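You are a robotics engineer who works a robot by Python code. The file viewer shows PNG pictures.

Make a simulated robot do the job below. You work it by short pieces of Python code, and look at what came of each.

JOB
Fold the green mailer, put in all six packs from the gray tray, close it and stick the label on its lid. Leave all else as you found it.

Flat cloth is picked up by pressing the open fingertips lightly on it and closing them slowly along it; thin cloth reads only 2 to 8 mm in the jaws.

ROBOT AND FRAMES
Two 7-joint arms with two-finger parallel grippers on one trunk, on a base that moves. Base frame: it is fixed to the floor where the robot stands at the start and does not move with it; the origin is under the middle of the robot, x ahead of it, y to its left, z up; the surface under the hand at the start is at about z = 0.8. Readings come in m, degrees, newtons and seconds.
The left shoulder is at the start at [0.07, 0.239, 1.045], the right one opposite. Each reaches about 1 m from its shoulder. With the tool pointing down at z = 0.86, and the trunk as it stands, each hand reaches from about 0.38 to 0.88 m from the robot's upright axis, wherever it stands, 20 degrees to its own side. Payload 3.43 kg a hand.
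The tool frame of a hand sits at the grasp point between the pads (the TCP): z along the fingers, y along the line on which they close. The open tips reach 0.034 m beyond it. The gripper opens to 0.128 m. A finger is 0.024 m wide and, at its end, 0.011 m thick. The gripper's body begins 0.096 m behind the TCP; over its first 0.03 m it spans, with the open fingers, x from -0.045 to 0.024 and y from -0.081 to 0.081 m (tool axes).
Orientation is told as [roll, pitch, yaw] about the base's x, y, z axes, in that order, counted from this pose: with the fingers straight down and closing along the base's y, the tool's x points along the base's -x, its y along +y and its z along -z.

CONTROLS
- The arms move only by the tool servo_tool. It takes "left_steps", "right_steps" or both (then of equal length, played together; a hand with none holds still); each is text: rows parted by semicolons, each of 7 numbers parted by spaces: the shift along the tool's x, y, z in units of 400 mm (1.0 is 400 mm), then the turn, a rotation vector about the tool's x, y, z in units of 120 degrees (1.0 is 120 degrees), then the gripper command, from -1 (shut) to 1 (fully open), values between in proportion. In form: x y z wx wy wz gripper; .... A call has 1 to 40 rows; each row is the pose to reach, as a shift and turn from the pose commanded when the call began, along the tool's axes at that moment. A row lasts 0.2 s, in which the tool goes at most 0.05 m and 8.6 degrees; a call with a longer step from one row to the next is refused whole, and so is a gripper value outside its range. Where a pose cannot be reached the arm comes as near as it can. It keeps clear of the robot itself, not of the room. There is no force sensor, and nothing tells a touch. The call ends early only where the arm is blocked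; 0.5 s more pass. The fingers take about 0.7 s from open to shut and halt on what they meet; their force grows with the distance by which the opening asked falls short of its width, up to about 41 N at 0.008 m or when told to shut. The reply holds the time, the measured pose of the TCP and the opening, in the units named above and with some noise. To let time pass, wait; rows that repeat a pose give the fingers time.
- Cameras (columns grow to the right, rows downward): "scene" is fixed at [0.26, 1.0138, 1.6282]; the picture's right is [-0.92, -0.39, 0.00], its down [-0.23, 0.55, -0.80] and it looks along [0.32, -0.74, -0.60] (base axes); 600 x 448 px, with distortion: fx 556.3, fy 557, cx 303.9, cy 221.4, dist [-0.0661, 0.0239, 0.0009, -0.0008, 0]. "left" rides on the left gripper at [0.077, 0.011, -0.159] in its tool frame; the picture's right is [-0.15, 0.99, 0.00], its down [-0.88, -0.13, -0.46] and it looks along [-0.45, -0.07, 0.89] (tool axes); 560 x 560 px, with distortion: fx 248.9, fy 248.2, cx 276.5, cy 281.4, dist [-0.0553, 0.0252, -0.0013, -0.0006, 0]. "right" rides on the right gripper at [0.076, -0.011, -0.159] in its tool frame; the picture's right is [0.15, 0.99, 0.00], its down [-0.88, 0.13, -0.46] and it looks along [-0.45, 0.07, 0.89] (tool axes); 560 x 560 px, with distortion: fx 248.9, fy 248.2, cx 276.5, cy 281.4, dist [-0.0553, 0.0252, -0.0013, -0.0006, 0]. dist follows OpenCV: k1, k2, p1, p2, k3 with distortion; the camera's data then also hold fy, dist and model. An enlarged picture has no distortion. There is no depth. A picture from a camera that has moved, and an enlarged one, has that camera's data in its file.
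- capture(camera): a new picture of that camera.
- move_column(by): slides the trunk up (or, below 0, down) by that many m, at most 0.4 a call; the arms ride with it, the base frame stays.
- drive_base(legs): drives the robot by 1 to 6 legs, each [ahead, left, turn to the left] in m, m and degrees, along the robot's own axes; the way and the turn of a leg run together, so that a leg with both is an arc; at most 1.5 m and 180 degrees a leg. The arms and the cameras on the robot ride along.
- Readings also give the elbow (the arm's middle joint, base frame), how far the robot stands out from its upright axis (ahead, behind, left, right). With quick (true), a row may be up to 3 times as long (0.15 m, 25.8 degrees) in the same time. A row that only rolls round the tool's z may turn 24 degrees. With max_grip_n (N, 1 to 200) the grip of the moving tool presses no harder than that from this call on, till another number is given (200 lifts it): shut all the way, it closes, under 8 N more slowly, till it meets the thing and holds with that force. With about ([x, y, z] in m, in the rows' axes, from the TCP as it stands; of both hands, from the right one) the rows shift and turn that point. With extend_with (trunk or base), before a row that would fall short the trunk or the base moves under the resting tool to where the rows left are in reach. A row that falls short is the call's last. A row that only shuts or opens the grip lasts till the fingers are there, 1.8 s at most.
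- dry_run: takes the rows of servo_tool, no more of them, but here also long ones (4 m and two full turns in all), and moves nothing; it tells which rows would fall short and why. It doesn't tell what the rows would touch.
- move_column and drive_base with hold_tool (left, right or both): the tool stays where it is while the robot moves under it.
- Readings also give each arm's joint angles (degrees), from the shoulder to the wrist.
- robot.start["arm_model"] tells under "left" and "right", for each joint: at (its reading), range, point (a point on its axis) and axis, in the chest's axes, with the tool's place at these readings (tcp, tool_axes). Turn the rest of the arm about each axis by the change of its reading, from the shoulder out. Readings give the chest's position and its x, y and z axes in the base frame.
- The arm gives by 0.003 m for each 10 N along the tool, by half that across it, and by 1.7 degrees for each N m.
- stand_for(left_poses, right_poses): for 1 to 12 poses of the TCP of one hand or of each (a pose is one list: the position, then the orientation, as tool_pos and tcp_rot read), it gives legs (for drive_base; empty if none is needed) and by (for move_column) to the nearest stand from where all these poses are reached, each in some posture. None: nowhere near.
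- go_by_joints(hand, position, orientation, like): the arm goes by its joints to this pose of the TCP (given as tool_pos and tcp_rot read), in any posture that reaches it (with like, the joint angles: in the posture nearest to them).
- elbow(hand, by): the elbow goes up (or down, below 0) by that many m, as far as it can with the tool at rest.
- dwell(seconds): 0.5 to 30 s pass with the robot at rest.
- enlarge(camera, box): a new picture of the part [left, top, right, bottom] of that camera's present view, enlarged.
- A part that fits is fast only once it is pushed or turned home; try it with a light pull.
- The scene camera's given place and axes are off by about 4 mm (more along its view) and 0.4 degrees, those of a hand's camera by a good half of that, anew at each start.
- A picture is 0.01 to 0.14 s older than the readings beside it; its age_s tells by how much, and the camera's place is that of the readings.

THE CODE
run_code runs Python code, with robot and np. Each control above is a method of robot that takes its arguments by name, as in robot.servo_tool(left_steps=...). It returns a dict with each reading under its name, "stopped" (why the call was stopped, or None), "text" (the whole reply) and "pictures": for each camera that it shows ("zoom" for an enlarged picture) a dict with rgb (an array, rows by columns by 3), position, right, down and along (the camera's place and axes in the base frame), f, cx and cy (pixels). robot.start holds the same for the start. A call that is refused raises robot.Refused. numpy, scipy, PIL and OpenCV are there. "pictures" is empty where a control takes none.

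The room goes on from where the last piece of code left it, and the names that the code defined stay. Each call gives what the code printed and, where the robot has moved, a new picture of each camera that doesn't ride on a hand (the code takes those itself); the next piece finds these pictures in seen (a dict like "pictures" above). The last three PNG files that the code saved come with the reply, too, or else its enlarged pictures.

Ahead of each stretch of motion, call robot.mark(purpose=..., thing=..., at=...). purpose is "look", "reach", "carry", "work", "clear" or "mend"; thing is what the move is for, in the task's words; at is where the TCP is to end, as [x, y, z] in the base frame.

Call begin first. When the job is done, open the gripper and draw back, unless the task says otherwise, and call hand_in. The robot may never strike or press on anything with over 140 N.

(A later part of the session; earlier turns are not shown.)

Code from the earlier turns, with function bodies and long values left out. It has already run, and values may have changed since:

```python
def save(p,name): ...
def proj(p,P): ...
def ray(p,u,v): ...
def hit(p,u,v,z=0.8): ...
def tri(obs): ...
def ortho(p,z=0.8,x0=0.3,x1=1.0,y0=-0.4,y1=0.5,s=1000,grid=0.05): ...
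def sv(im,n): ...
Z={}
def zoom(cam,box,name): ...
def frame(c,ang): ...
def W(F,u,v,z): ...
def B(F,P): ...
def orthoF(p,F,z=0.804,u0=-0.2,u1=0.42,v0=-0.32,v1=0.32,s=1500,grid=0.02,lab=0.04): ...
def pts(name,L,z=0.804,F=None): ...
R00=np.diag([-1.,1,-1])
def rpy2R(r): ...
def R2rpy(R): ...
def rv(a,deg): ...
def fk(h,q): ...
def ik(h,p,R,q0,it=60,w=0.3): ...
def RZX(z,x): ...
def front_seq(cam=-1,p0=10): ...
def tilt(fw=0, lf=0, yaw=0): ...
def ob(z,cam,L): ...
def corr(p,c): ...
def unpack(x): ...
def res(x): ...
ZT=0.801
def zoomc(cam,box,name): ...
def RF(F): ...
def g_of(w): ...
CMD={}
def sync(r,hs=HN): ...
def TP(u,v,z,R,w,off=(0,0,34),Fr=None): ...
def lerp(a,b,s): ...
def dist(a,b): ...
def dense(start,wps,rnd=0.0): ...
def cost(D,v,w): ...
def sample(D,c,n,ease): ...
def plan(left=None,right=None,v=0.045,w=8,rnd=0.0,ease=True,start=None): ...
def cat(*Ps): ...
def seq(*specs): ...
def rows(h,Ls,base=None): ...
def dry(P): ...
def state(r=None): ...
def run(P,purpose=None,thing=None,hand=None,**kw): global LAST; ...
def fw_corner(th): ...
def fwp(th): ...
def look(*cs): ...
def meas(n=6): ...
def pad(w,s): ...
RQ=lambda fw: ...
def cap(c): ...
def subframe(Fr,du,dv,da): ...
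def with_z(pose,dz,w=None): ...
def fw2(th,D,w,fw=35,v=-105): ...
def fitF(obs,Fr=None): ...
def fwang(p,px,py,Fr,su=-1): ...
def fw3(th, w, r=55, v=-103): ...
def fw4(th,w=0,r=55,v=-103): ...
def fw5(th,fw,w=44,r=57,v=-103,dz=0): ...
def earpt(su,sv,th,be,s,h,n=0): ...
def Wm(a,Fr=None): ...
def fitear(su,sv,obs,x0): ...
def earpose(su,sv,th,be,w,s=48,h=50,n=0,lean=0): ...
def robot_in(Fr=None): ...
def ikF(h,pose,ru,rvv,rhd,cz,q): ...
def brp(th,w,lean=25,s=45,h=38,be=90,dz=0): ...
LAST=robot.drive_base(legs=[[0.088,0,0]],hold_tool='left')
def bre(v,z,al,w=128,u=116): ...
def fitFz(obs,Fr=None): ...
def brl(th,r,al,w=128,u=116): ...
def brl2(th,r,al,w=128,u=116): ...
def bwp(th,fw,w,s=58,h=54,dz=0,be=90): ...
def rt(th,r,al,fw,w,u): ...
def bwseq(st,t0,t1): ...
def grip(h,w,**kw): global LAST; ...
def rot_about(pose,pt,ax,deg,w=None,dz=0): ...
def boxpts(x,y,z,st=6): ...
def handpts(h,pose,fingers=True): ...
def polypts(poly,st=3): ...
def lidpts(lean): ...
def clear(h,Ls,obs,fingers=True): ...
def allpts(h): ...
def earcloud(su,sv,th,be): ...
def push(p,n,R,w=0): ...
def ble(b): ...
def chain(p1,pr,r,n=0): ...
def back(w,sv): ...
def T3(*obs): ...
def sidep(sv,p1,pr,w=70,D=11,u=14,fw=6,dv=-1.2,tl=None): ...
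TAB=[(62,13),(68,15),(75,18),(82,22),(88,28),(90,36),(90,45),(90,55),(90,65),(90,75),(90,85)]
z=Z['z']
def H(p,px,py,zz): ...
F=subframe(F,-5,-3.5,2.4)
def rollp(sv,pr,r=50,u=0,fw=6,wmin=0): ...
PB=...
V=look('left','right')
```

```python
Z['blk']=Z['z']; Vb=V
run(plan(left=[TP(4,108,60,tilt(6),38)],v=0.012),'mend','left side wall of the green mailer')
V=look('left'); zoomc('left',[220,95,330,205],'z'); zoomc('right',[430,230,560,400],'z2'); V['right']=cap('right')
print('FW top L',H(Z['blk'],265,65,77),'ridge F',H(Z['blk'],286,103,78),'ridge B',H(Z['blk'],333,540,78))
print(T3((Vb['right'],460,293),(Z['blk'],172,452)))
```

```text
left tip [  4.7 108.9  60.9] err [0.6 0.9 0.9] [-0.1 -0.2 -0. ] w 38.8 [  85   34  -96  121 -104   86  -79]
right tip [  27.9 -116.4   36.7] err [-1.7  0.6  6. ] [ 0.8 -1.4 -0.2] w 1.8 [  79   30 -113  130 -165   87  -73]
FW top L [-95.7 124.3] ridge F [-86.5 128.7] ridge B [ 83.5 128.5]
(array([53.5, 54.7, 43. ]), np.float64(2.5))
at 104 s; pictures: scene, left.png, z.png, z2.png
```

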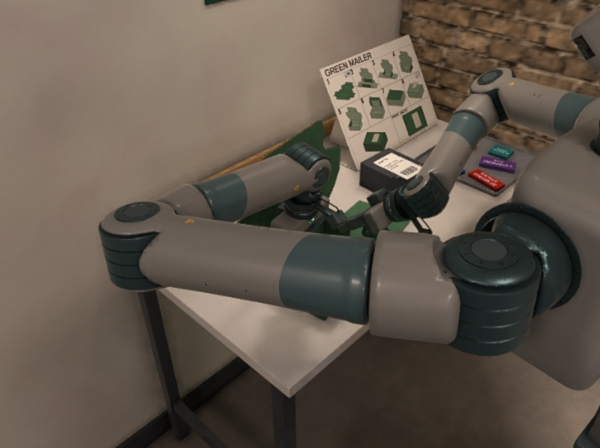

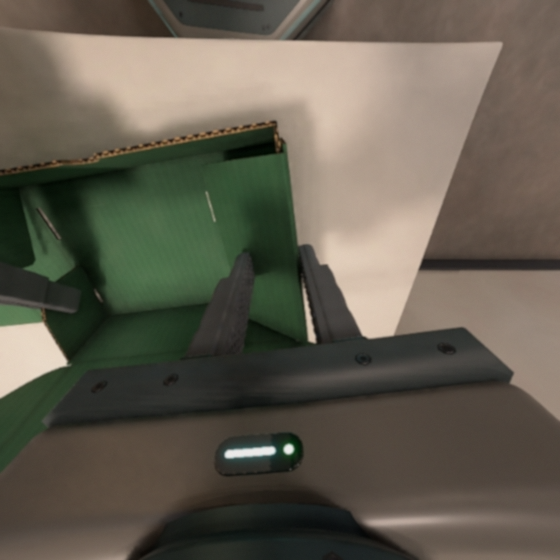

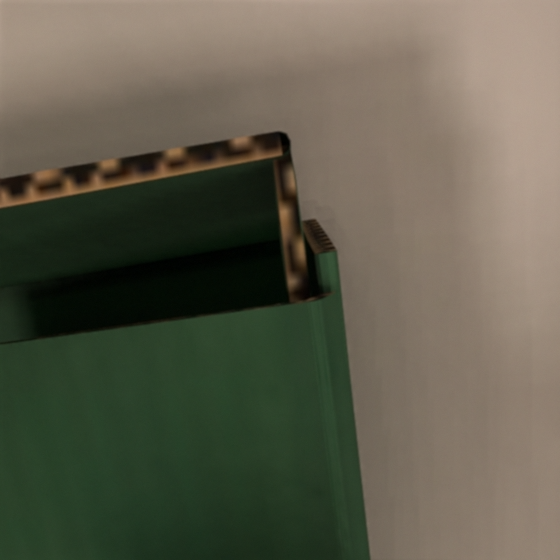

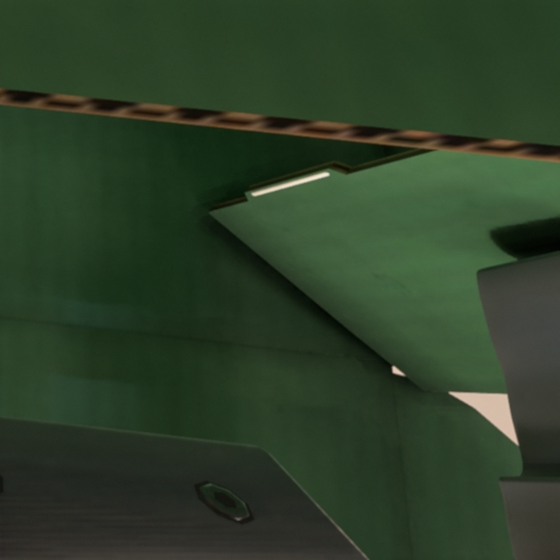

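```python
def HP(p,px,py,ax,val):
    o=(B(F,p['position'])-[0,0,ZT])*1e3;d=RF(F).T@ray(p,px,py);return np.round(o+d*(val-o[ax])/d[ax],1)
z,z2=Z['z'],Z['z2']
print('R cam: tipB',HP(z2,210,211,0,75.6),'edge at ridge',HP(z2,425,388,0,78.6),'ridge top',HP(z2,447,392,0,78.6),'notch',HP(z2,395,368,0,80),'lid crease',HP(z2,0,315,0,80))
print('R cam FW top',fwang(V['right'],400,257,F),fwang(V['right'],300,248,F))
print('L cam FW top',fwang(z,150,165,F),fwang(z,280,143,F))
print('outer top F',HP(z,328,251,2,79),HP(z,328,251,0,-82.6),'ridge F',HP(z,322,297,0,-78.6),HP(z,290,303,0,-78.6),'tip F',HP(V['left'],202,162,0,-75.6))
print('right slot',H(V['left'],38,209,2),H(V['left'],61,239,2),H(V['left'],96,289,2),H(V['left'],103,303,2))
save(V['right'],'right.png'); zoomc('left',[180,260,340,360],'z3')
```

```text
R cam: tipB [75.6 65.4 39.8] edge at ridge [ 78.6 126.1  85.9] ridge top [ 78.6 132.3  86.4] notch [ 80.  119.4  80.9] lid crease [80.   3.3 78. ]
R cam FW top [(146.5, array([-16., -35.,  44.])), (78.3, array([-97., -73.,  77.]))] [(145.6, array([-17., -99.,  45.])), (78.7, array([ -96., -103.,   77.]))]
L cam FW top [(-80.4, array([-94.,  97., -75.])), (80.2, array([-94., 109.,  78.]))] [(-80.5, array([-94., 126., -75.])), (80.2, array([-94., 124.,  78.]))]
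outer top F [-82.4 128.3  79. ] [-82.6 128.2  81.5] ridge F [-78.6 126.6  89. ] [-78.6 122.8  89.6] tip F [-75.6  61.7  26.1]
right slot [ -58.  -120.2] [ -25.  -117.5] [  41.6 -115.4] [  63.  -118.3]
at 104 s; pictures: right.png, z3.png
```

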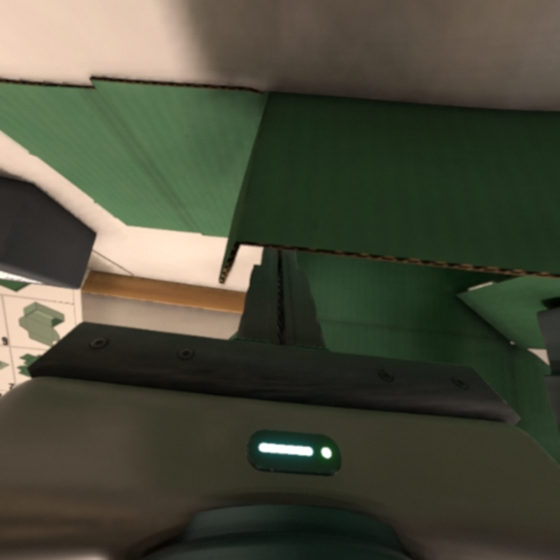

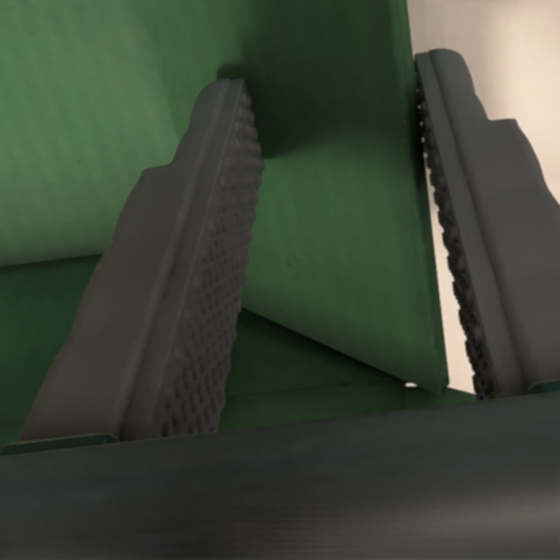

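```python
RB=tilt(44)
PA=seq(dict(right=[TP(28,-117,38,RB,10)],v=0.01,ease=False),dict(right=[TP(30,-118,58,RB,12),TP(28,-126,58,RB,60)],v=0.012),dict(right=[TP(21,-128,38,RB,60)],v=0.012))
clear('right',PA['right'][2:],dict(FRE=earcloud(-1,-1,80,76),lid=lidpts(0),L=allpts('left'))); dry(PA)
run(PA,'mend','right ears of the green mailer')
V=look('left','right'); zoomc('scene',[320,185,410,265],'z2');
```

```text
right {'FRE': (10.0, 'fing', 0), 'lid': (45.0, 'fing', 0), 'L': (67.3, 'body', 0)}
9 rows: every row is in reach
left tip [  3.5 106.8  62.9] err [-0.6 -1.1  2.9] [-0.1 -0.2 -0. ] w 38.4 [  85   34  -96  121 -104   86  -79]
right tip [  20.3 -128.7   39.6] err [-0.8 -1.   1.4] [ 0.4 -0.3  0.3] w 60.2 [  82   35 -114  131 -160   76  -80]
at 107 s; pictures: scene, left.png, right.png, z2.png
```

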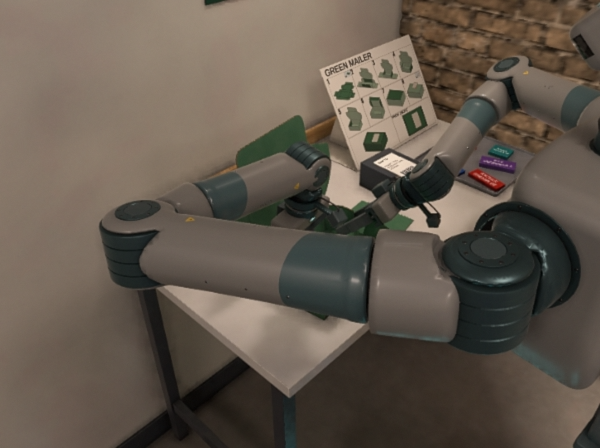

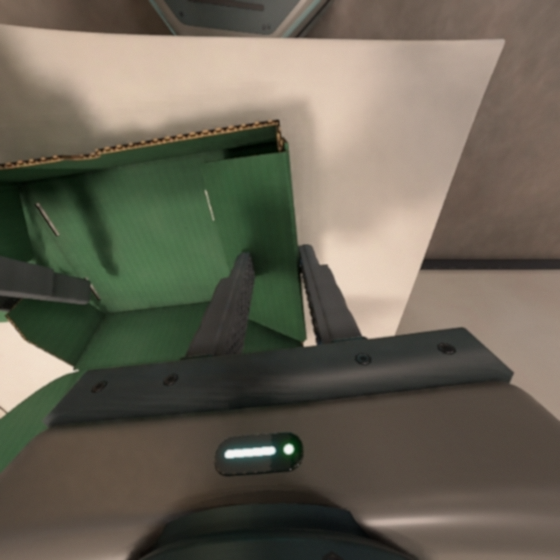

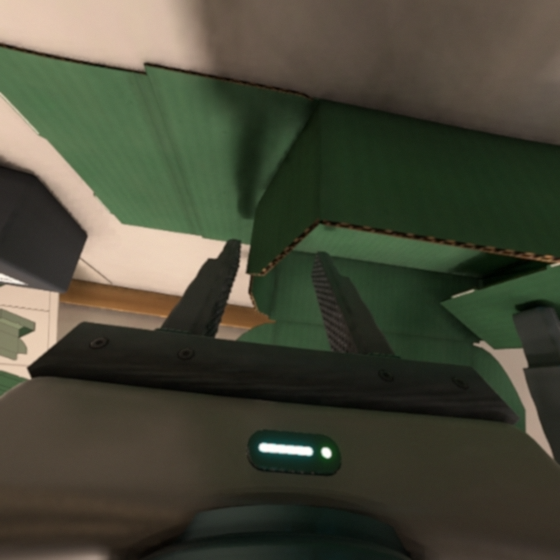

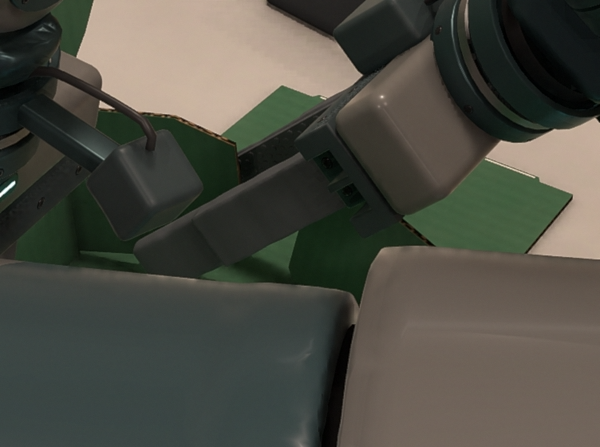

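```python
xb=fitear(1,-1,[(Z['z2'],77.5,60,236,145),(Z['z2'],52.6,72.7,175,116),(V['left'],0,77,76,368),(V['left'],77.5,60,8,320)],[80,76])
xf=fitear(-1,-1,[(V['right'],77.5,60,250,272),(V['right'],52.6,72.7,265,275),(V['right'],0,76,323,223)],[80,76])
def overlap(tip,fw,th,su):
    P=earcloud(su,-1,th,90);a=np.radians(fw);d=P[:,[0,2]]-tip;al=d@[-np.sin(a),np.cos(a)];la=d@[np.cos(a),np.sin(a)]
    return int(((al>0)&(np.abs(la)<12)).sum()*9)
for tip in [(21,39),(26,39),(30,39)]: print(tip,overlap(np.array(tip),44,xb[0],1),overlap(np.array(tip),44,xf[0],-1),'end',overlap(np.array(tip)-[0,20],44,91,1),overlap(np.array(tip)-[0,20],44,91,-1))
```

```text
[81.8 70.2] [-1.5 -1.7 -0.8 -0.4 -0.2 -1.  -1.5 -6.5]
[80.2 71.7] [-0.6  6.1 -2.6  4.2 -4.   1.3]
(21, 39) 486 432 end 765 1440
(26, 39) 648 252 end 936 1134
(30, 39) 783 135 end 1098 981
at 107 s; pictures: none, as the robot has not moved
```

```python
robot.mark(purpose='mend',thing='front and back walls of the green mailer',at=list(np.round(TP(21,-122,19,RB,0)[0],3)))
run(plan(right=[TP(21,-122,38,RB,24)],v=0.012))
grip('right',0,max_grip_n=14)
run(plan(right=[TP(21,-122,19,RB,0)],v=0.005))
V=look('left','right'); zoomc('left',[220,95,330,205],'z')
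print('FW',fwang(V['right'],400,257,F))
```

```text
left tip [  3.4 106.9  62.8] err [-0.6 -1.   2.8] [-0.1 -0.1 -0. ] w 38.7 [  85   34  -96  121 -104   86  -79]
right tip [  21.4 -121.8   39.3] err [ 0.4 -0.1  1.2] [ 0.4 -0.2  0.3] w 23.7 [  82   34 -113  131 -160   77  -80]
left tip [  4.4 107.3  61.3] err [ 0.3 -0.7  1.3] [-0.  -0.1 -0. ] w 38.7 [  85   34  -96  121 -104   86  -79]
right tip [  21.9 -121.5   38.5] err [0.9 0.6 0.5] [ 0.1 -0.  -0.3] w 2.0 [  82   34 -113  131 -159   78  -80]
left tip [  3.4 107.6  61.7] err [-0.5 -0.4  1.7] [-0.   0.1  0.1] w 38.7 [  85   34  -96  121 -104   86  -79]
right tip [  23.2 -120.7   25.4] err [2.1 1.2 6.3] [ 0.1 -0.2  0. ] w 2.9 [  81   34 -114  129 -161   76  -80]
FW [(162.2, array([ -7., -30.,  25.])), (75.0, array([-101.,  -90.,   76.]))]
at 112 s; pictures: scene, left.png, right.png, z.png
```

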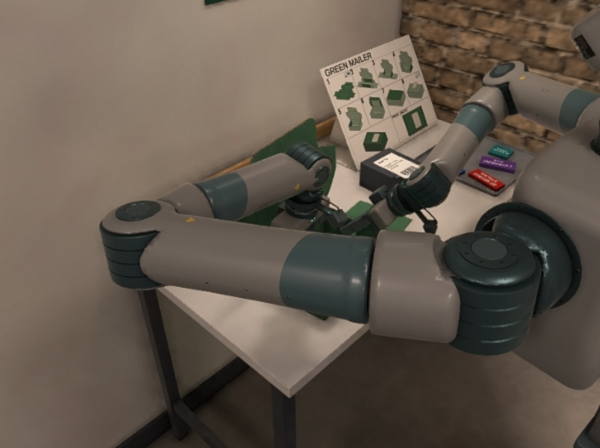

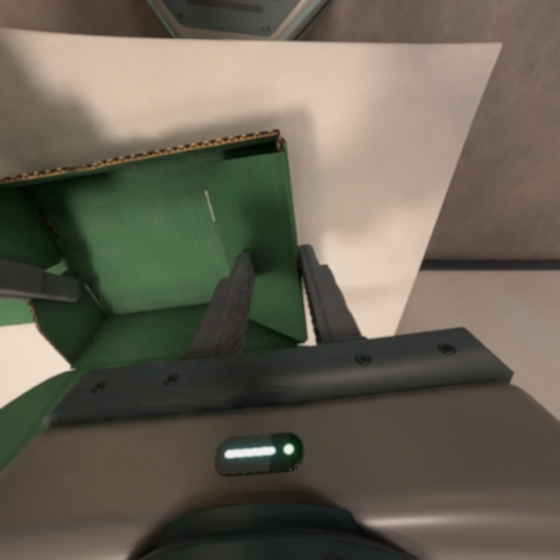

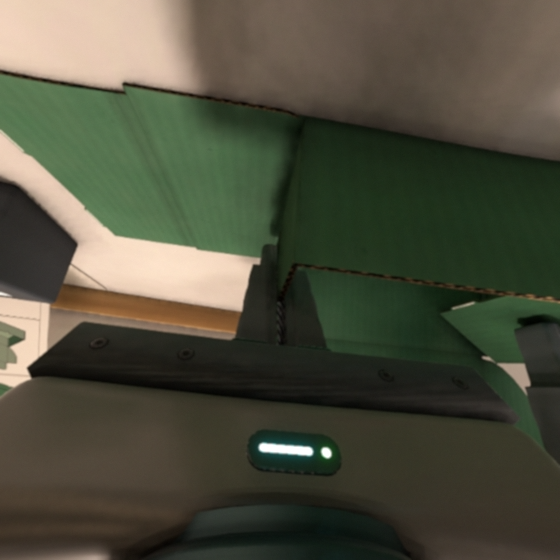

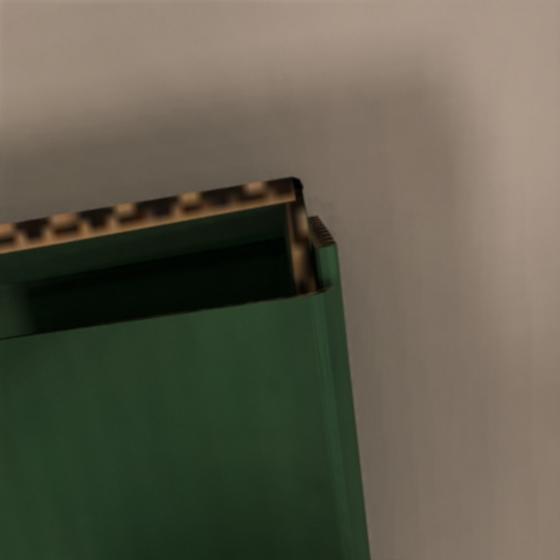

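```python
print('FW L cam',fwang(Z['z'],292,188,F)[1],'R cam',fwang(V['right'],297,266,F)[1])
fitear(1,-1,[(V['left'],0,77,74,368),(V['left'],52.6,72.7,34,320)],[85,90])
zoomc('right',[400,260,560,400],'z2');zoomc('left',[0,200,160,400],'z3');zoomc('left',[180,260,340,360],'z4')
print('lid crease',HP(Z['z2'],0,300,0,80))
```

```text
FW L cam (82.9, array([-91., 123.,  78.])) R cam (84.3, array([ -89., -120.,   78.]))
[90.3 85.1] [-4.4 -4.5  0.9  4.3]
lid crease [80.  19.8 70.3]
at 112 s; pictures: z2.png, z3.png, z4.png
```

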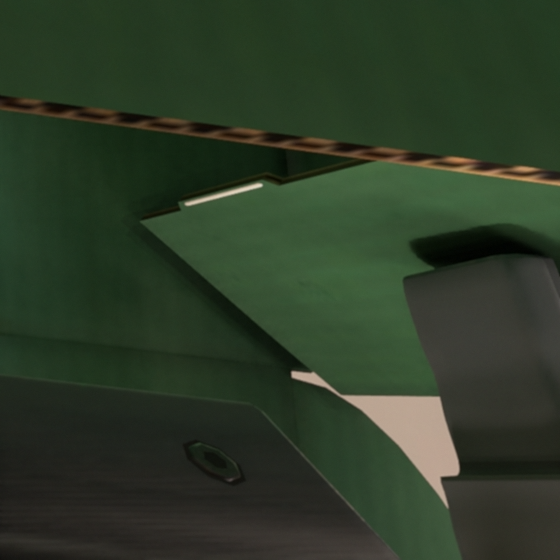

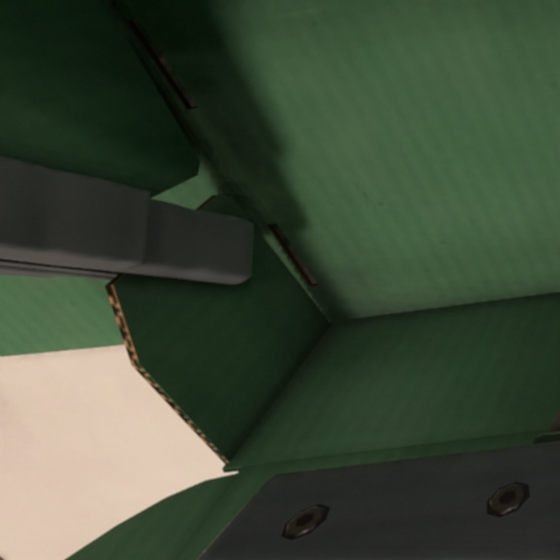

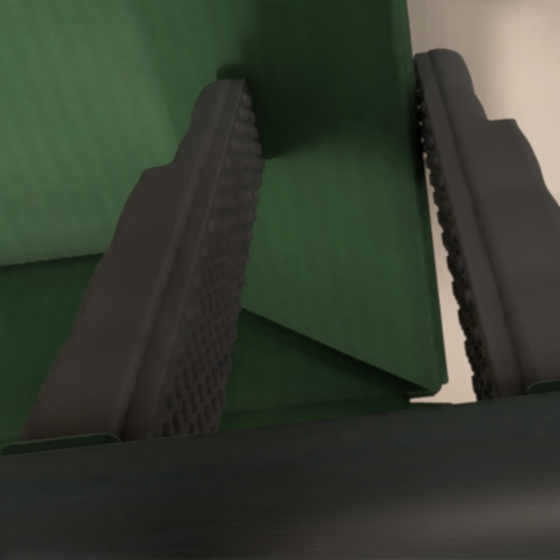

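```python
grip('right',0,max_grip_n=26)
run(plan(left=[TP(4,108,64,tilt(6),38)],right=[TP(23,-122,8,RB,0)],v=0.004),'mend','front and back walls of the green mailer',hand='right')
V=look('left','right'); zoomc('left',[220,95,330,205],'z');zoomc('left',[0,200,160,400],'z3');zoomc('right',[400,260,560,400],'z2')
```

```text
left tip [  3.4 107.6  61.7] err [-0.5 -0.4  1.7] [-0.   0.1  0.1] w 38.7 [  85   34  -96  121 -104   86  -79]
right tip [  23.3 -120.7   25.2] err [2.2 1.2 6.1] [ 0.1 -0.2  0.1] w 2.9 [  81   34 -114  129 -161   76  -80]
left tip [  4.1 108.5  64.6] err [0.1 0.5 0.6] [-0.  -0.1 -0. ] w 38.7 [  85   34  -96  121 -104   86  -79]
right tip [  22.8 -120.5   18.8] err [-0.3  1.3 10.7] [ 0.2 -0.2  0.2] w 2.9 [  80   34 -114  128 -162   76  -80]
at 113 s; pictures: scene, z.png, z3.png, z2.png
```

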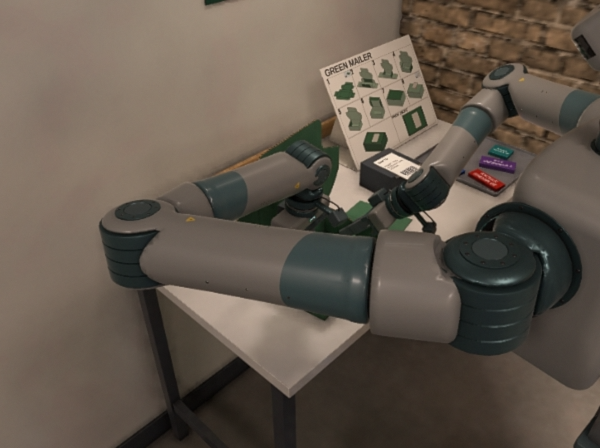

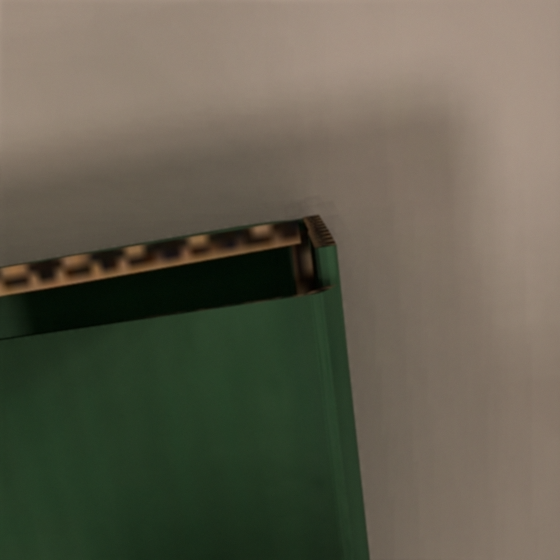

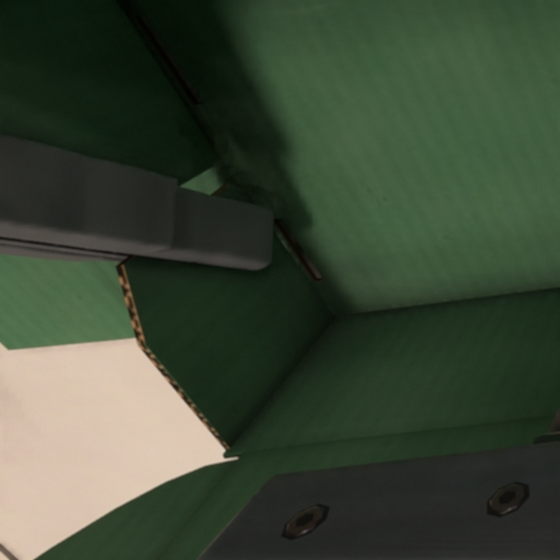

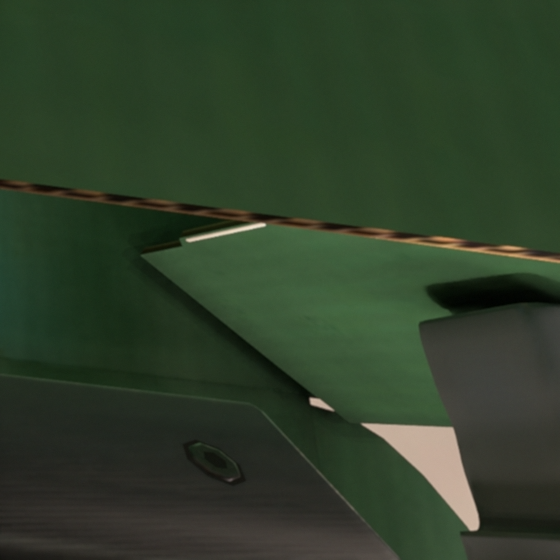

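```python
print('FW L cam',fwang(Z['z'],298,231,F)[1],'outer top',HP(Z['z'],328,246,2,79))
fitear(1,-1,[(Z['z3'],0,77,227,452),(Z['z3'],52.6,72.7,141,345),(Z['z3'],77.5,60,121,264)],[85,90])
print(H(Z['z3'],335,316,2))
zoomc('left',[180,260,340,360],'z4');save(V['right'],'right.png')
```

```text
FW L cam (86.3, array([-86., 123.,  79.])) outer top [-83.9 126.6  79. ]
[89.9 89.6] [ 0.5  1.9  0.2 -1.  -0.3 -0.3]
[  78.3 -122.6]
at 113 s; pictures: z4.png, right.png
```

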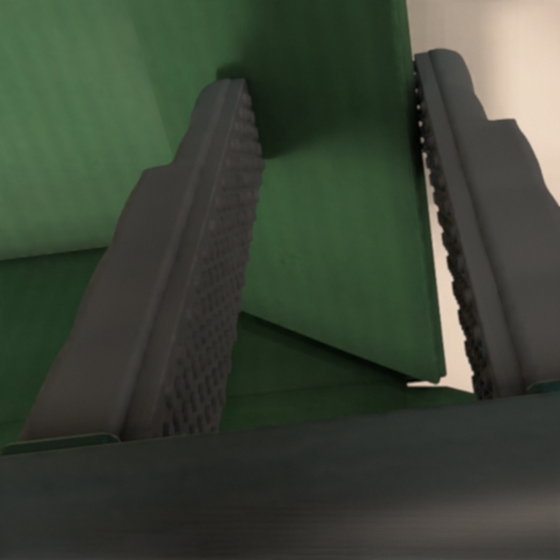

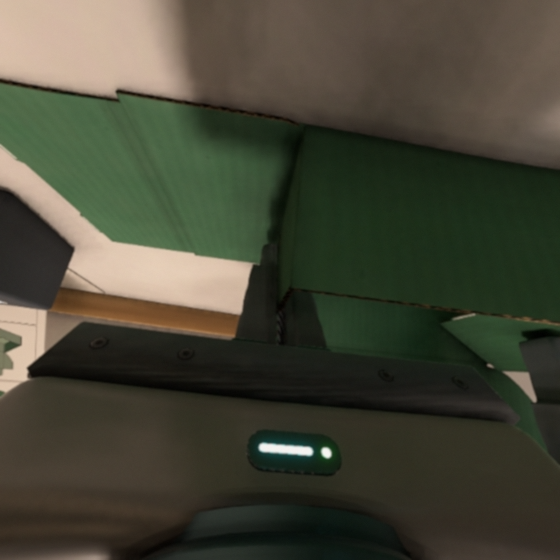

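```python
PB=plan(left=[rollp(1,b,r=39,u=4) for b in (128,133,137)],v=0.005,w=3)
print([np.round(chain(90,b,39,1.5)) for b in (128,137)])
run(PB,'work','left side wall of the green mailer')
V=look('left'); zoomc('left',[220,95,330,205],'z');zoomc('right',[400,260,560,400],'z2')
```

```text
[array([88., 58.]), array([92., 53.])]
left tip [  3.2 110.2  55.4] err [-0.8  0.3  2.4] [ 0.2 -0.  -0.1] w 36.2 [  85   34  -96  121 -105   86  -79]
right tip [  24.6 -121.1   17.6] err [1.5 0.8 9.5] [ 0.1 -0.2  0. ] w 2.6 [  80   34 -114  128 -162   76  -80]
at 114 s; pictures: scene, left.png, z.png, z2.png
```

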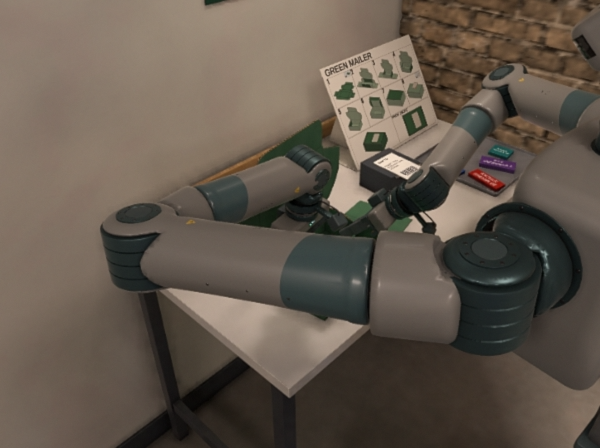

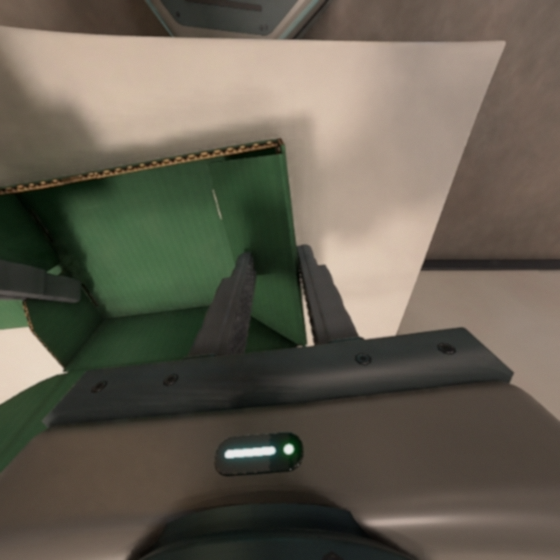

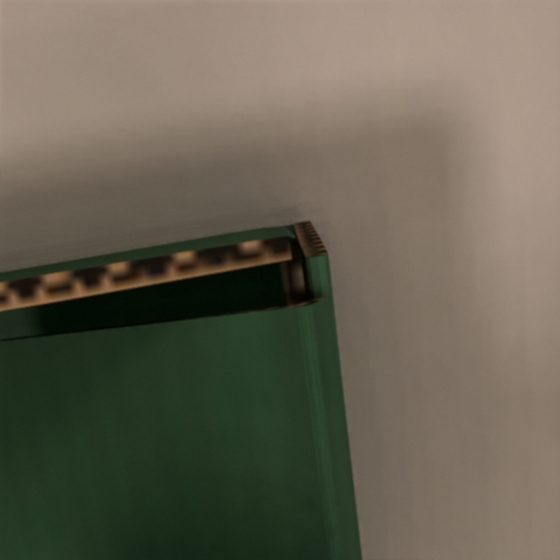

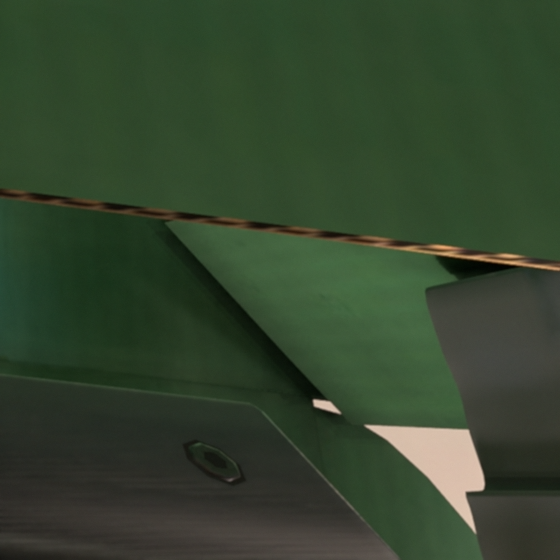

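```python
def err(h): return RF(F).T@(np.array(LAST[h+'_tool_pos'])-CMD[h][0])*1e3
run(plan(left=[rollp(1,b,r=39,u=4) for b in (143,149,155)],v=0.005,w=3),'work','left side wall of the green mailer')
if np.linalg.norm(err('left'))<6:
    run(plan(left=[rollp(1,b,r=39,u=4) for b in (161,167,173,180)],v=0.005,w=3))
V=look('left'); zoomc('left',[200,95,350,355],'z');zoomc('right',[400,260,560,400],'z2')
```

```text
left tip [  2.1 115.   47.1] err [-1.8  0.3  2.3] [ 0.3  0.1 -0.2] w 23.8 [  84   35  -97  121 -106   85  -80]
right tip [  24.6 -121.5   17.4] err [1.5 0.4 9.3] [ 0.1 -0.2  0. ] w 2.6 [  80   34 -114  128 -162   76  -80]
left tip [  3.1 120.6  46.1] err [-1.  -1.9  7.1] [-0.2 -0.3  0. ] w 13.3 [  83   36  -97  122 -107   84  -80]
right tip [  24.6 -121.7   17.3] err [1.5 0.3 9.2] [ 0.1 -0.2 -0.1] w 2.6 [  80   34 -114  128 -162   76  -80]
at 118 s; pictures: scene, left.png, z.png, z2.png
```

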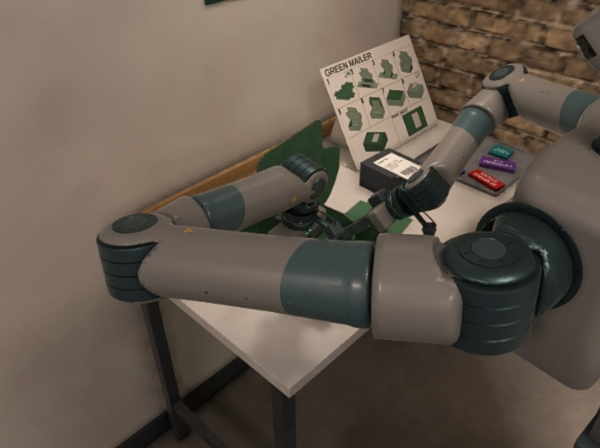

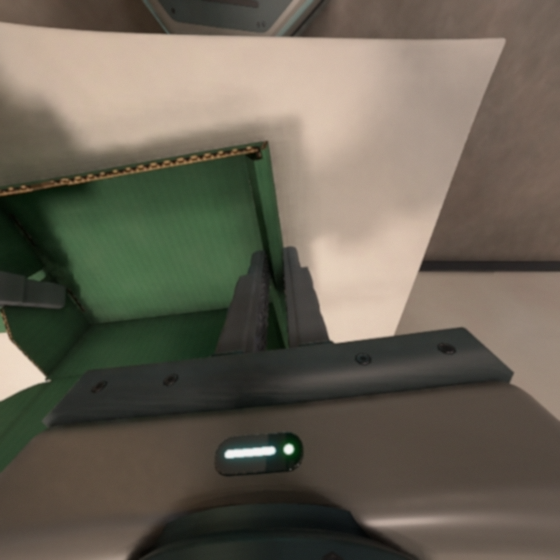

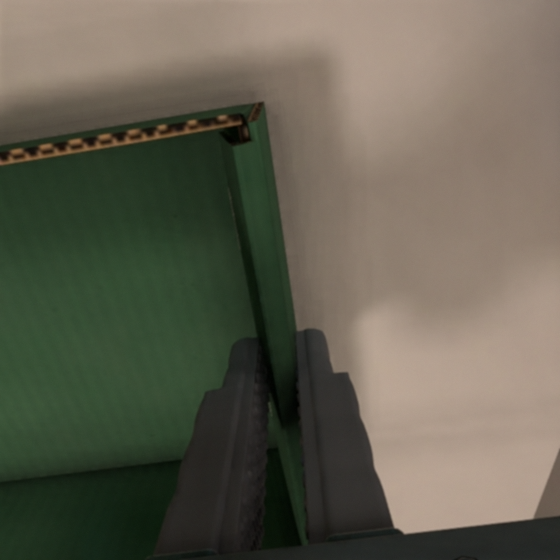

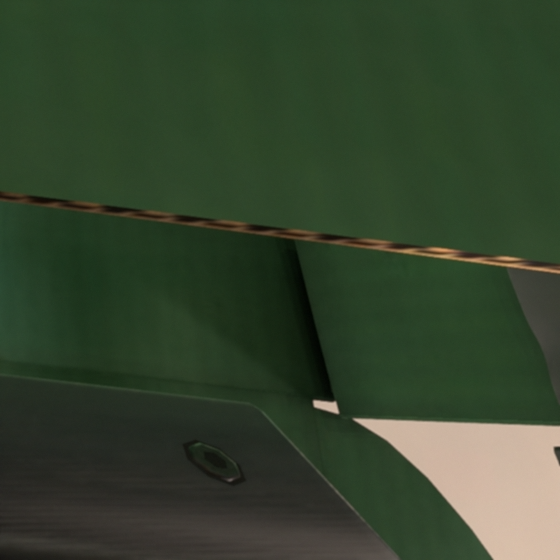

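```python
run(plan(left=[TP(3.5,122.3,46,tilt(6),9)],v=0.005),'work','left side wall of the green mailer')
grip('left',0); print(LAST['text'])
V=look('left'); zoomc('left',[200,95,350,355],'z');zoomc('right',[400,260,560,400],'z2')
```

```text
left tip [  3.1 121.3  46. ] err [-0.4 -1.1 -0. ] [ 0.2 -0.1 -0. ] w 11.3 [  84   36  -97  122 -106   85  -80]
right tip [  23.9 -121.1   17.6] err [0.8 0.7 9.5] [ 0.4 -0.2  0.1] w 2.6 [  80   34 -114  128 -162   76  -80]
left tip [  2.  122.5  46.7] err [-1.5 -0.   0.7] [ 0.3 -0.  -0.1] w 8.0 [  84   36  -97  122 -106   85  -80]
right tip [  23.9 -121.    17.6] err [0.8 0.8 9.5] [ 0.5 -0.2  0.2] w 2.8 [  80   34 -114  128 -162   76  -80]
t: 119.2
left_tool_pos: [0.6141, 0.2587, 0.8815]
left_tcp_rot: [0.3, -6.0, -11.5]
left_grip_width: 0.008
left_joint angles: [83.6, 36.2, -97.0, 121.9, -106.2, 85.0, -79.6]
left_elbow: [0.6774, 0.5873, 1.1606]
right_tool_pos: [0.5678, 0.0196, 0.843]
right_tcp_rot: [0.7, -44.2, -11.7]
right_grip_width: 0.0028
right_joint angles: [79.8, 33.8, -114.0, 128.3, -162.1, 75.5, -79.7]
right_elbow: [0.2985, -0.2474, 1.1269]
left joints allow a turn about the tool's z of: [90.0, -260.0]
trunk travel left (down, up): [-0.684, 0.256]
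robot x, y, heading: [0.0871, 0.3446, -24.7]
stands out: [0.603, 0.299, 0.537, 0.533]
chest position: [0.0939, 0.3416, 1.2045]
chest axes: [[0.9088, -0.4173, -0.003], [0.4173, 0.9088, 0.0002], [0.0026, -0.0014, 1.0]]
at 120 s; pictures: scene, left.png, z.png, z2.png
```

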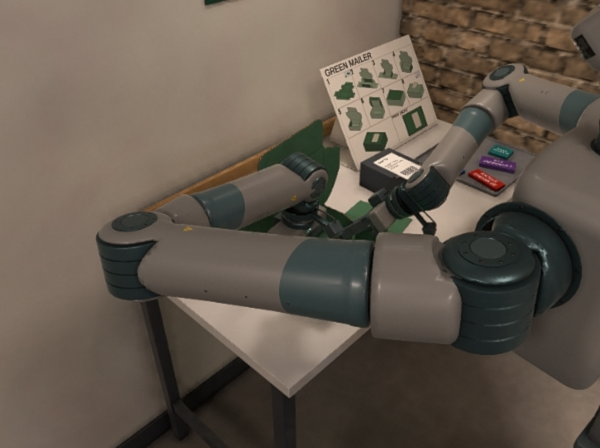

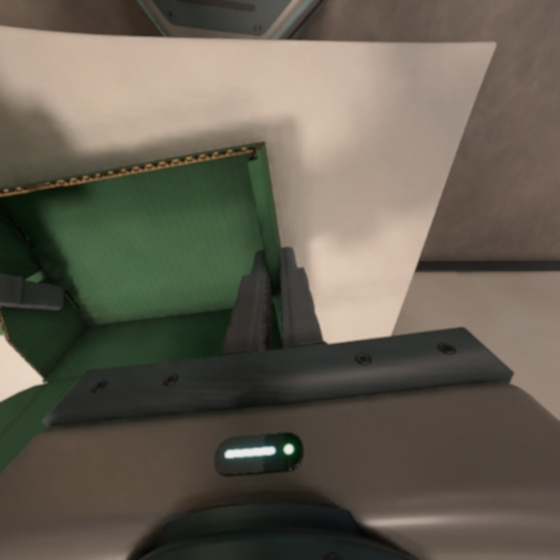

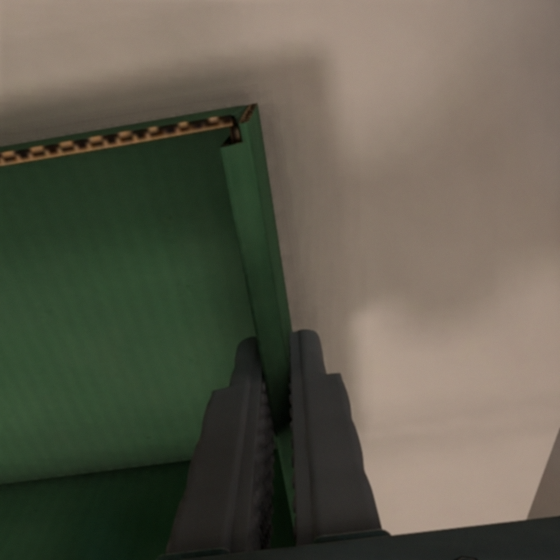

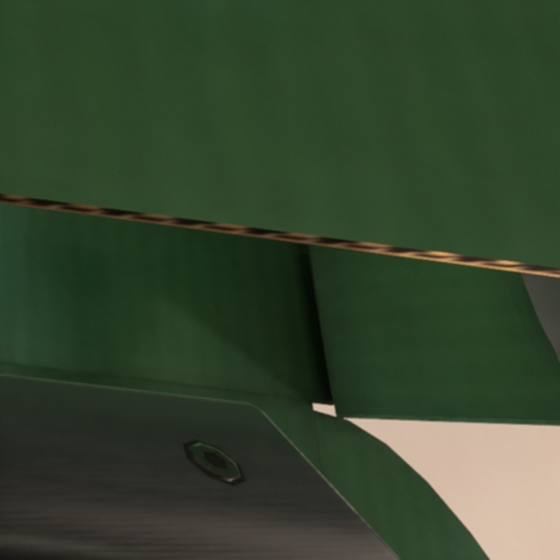

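```python
run(plan(left=[with_z(CMD['left'],-5)],v=0.004),'work','left side wall of the green mailer')
run(plan(left=[TP(3,119,47,tilt(6),26)],v=0.008))
V=look('left'); zoomc('left',[200,95,350,355],'z');zoomc('right',[400,260,560,400],'z2')
```

```text
left tip [  1.3 123.4  44. ] err [-2.2  1.   3. ] [ 0.3 -0.  -0.1] w 8.1 [  83   36  -97  122 -106   85  -80]
right tip [  24.9 -121.    17.8] err [1.9 1.  9.7] [ 0.1 -0.1 -0.1] w 2.6 [  80   34 -114  128 -162   76  -80]
left tip [  2.3 117.2  47.9] err [-0.7 -1.9  0.9] [ 0.2 -0.  -0.1] w 25.9 [  84   36  -97  122 -106   85  -79]
right tip [  25.  -121.2   17.6] err [1.9 0.8 9.5] [ 0.1 -0.1 -0.1] w 2.6 [  80   34 -114  128 -162   76  -80]
at 121 s; pictures: scene, left.png, z.png, z2.png
```

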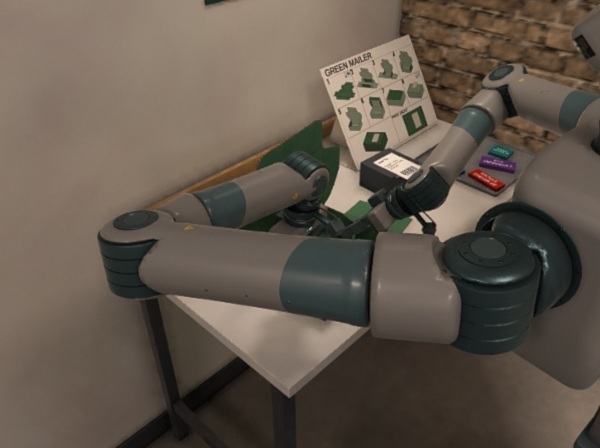

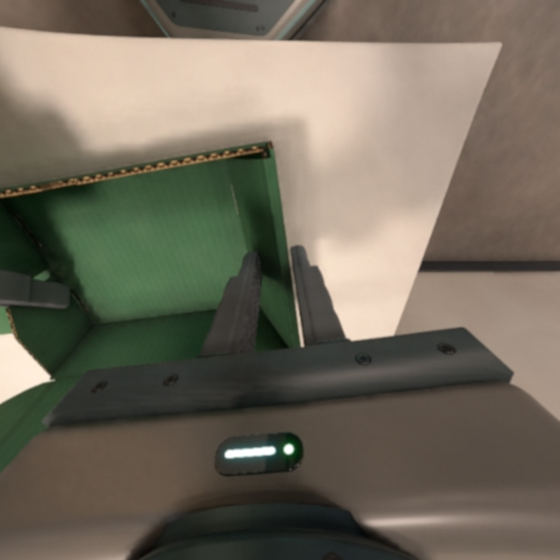

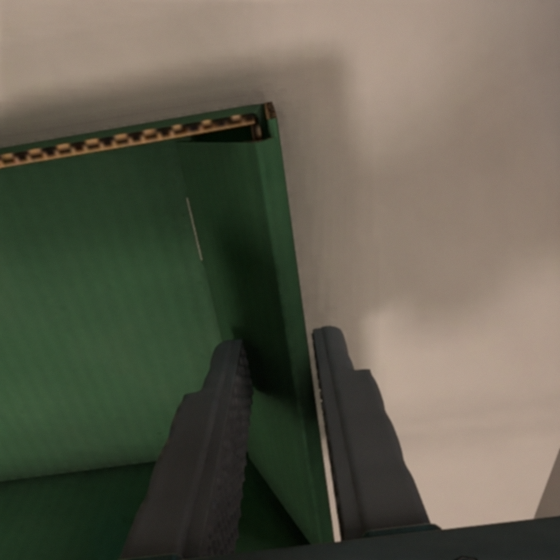

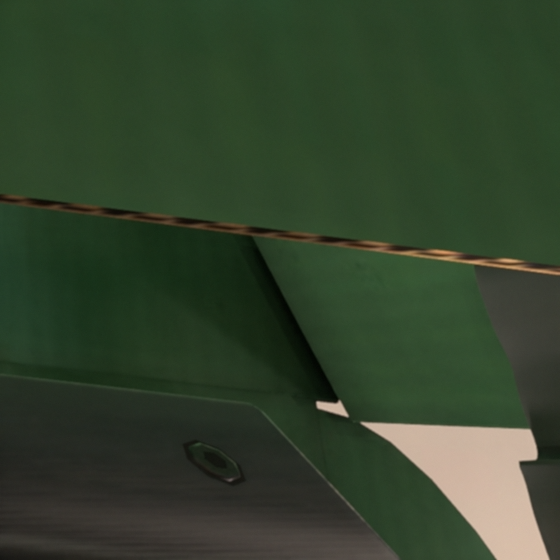

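```python
RL=tilt(6,4)
def lowp(z,w,R=RL,sv=1,u=3,vin=118.2): return TP(u,sv*vin,z,R,w,pad(w,-sv))
run(plan(left=[lowp(46,17,tilt(6,2),vin=113),lowp(24,17,vin=115.5)],v=0.008),'work','left side wall of the green mailer')
run(plan(left=[lowp(24,13.5)],v=0.005),max_grip_n=25)
grip('left',0)
zoomc('right',[430,320,530,410],'z')
p=CMD['left']; run(plan(left=[with_z(p,-22)],v=0.004))
zoomc('right',[430,320,530,410],'z2'); zoomc('left',[200,95,350,355],'z3');
```

```text
left tip [  1.9 122.4  27.5] err [-1.2 -1.4  2.9] [-0.2 -0.  -0. ] w 17.1 [  83   34 -100  120 -107   86  -79]
right tip [  25.1 -121.    17.5] err [2.  0.9 9.4] [ 0.1 -0.2  0. ] w 2.6 [  80   33 -114  128 -162   76  -79]
left tip [  2.1 123.2  26.6] err [-1.  -1.4  2.1] [-0.5 -0.2  0. ] w 14.3 [  83   34 -100  120 -107   86  -78]
right tip [  25.  -120.9   17.5] err [2.  1.1 9.4] [ 0.1 -0.1 -0.1] w 2.6 [  80   33 -115  128 -162   76  -79]
left tip [  1.6 124.   26.9] err [-1.4  0.   2.5] [-1.6 -0.   0. ] w 9.6 [  83   34 -100  120 -108   85  -79]
right tip [  25.  -120.8   17.4] err [2.  1.1 9.3] [ 0.2 -0.1  0.1] w 2.6 [  80   34 -115  128 -162   75  -79]
left tip [  2.6 122.8  14. ] err [-0.6 -0.8 11.6] [-2.3 -0.3 -0.2] w 9.5 [  82   35 -100  120 -110   83  -80]
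right tip [  25.1 -120.7   17.3] err [2.1 1.2 9.2] [ 0.1 -0.1  0.1] w 2.6 [  80   33 -115  128 -162   75  -79]
at 126 s; pictures: scene, z.png, z2.png, z3.png
```

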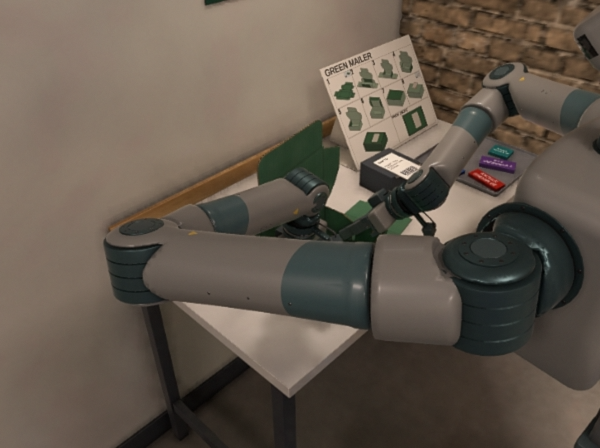

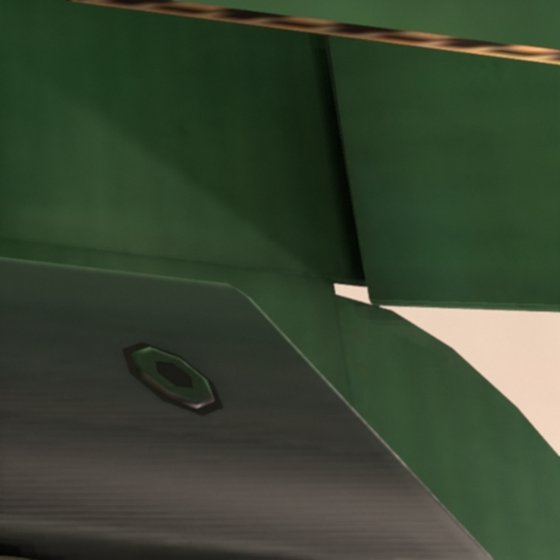

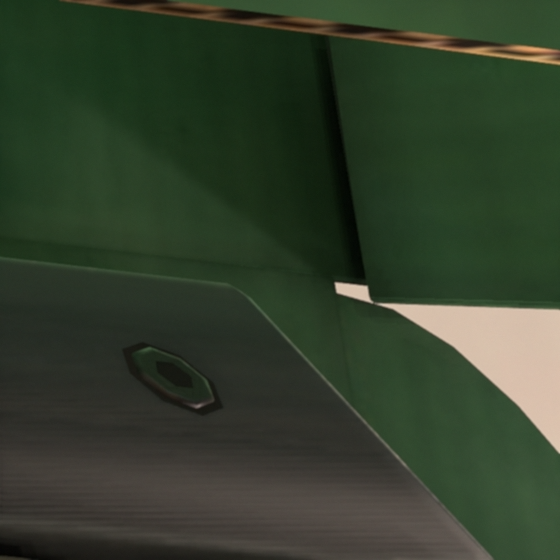

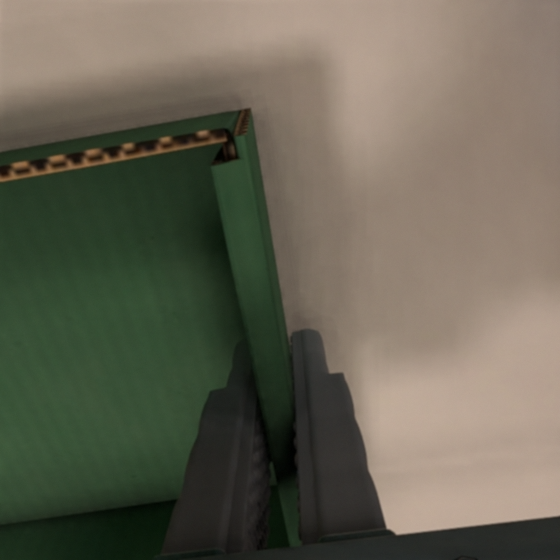

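```python
run(plan(left=[TP(3,121,12,tilt(6,1.5),12),TP(3,119.5,16,tilt(6),24)],v=0.006),'work','left side wall of the green mailer',max_grip_n=200)
V=look('left'); zoomc('right',[430,320,530,410],'z2'); zoomc('left',[200,95,350,355],'z3');
```

```text
left tip [  2.3 119.3  16.7] err [-0.7 -0.3  0.7] [ 0.3 -0.  -0.3] w 24.1 [  82   35  -99  120 -109   83  -80]
right tip [  23.9 -121.7   16.1] err [0.8 0.3 8. ] [ 0.1 -0.1  0. ] w 2.6 [  80   33 -115  128 -162   76  -79]
at 128 s; pictures: scene, left.png, z2.png, z3.png
```

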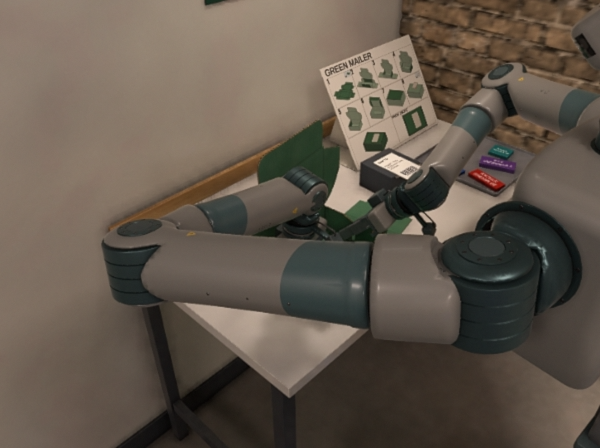

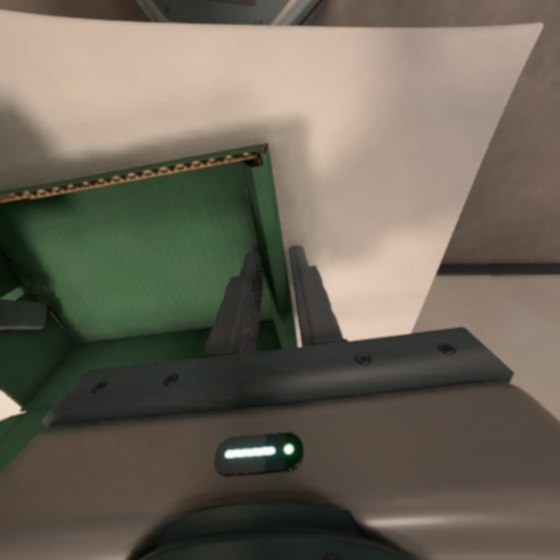

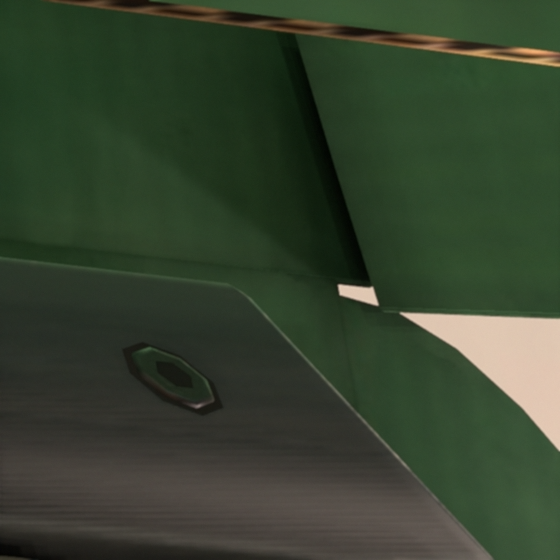

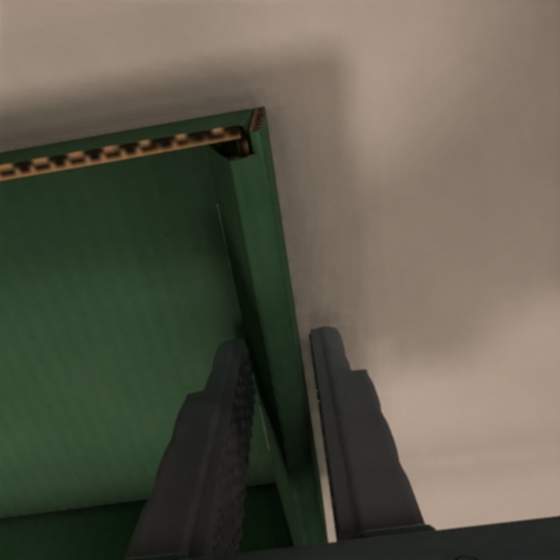

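```python
RP=tilt(0,0,45)@R00.T@tilt(45)
def presspose(u,v,z,R,w=0): return TP(u,v,z,R,w,(12,0,34))
Lc=TP(3,122.5,22,tilt(6),0)
PR=plan(right=[TP(18,-124,50,RB,26),TP(0,-115,105,RB,26),presspose(-40,20,115,tilt(0,0,30)@R00.T@tilt(45)),presspose(-48,119,105,RP),presspose(-48,119,88,RP)],rnd=0.03)
LP=np.vstack(list(handpts('left',Lc).values()))
clear('right',PR['right']+[presspose(-48,119,78,RP)],dict(L=LP,lid=lidpts(0),FW=np.array([[-81,v,78] for v in range(-122,123,3)])))
dry(cat(PR,plan(right=[presspose(-48,119,62,RP)],start=dict(right=PR['right'][-1]))))
```

```text
right {'L': (4.0, 'fing', 6), 'lid': (59.7, 'fing', 0), 'FW': (20.6, 'fing', 10)}
12 rows: every row is in reach
at 128 s; pictures: scene
```

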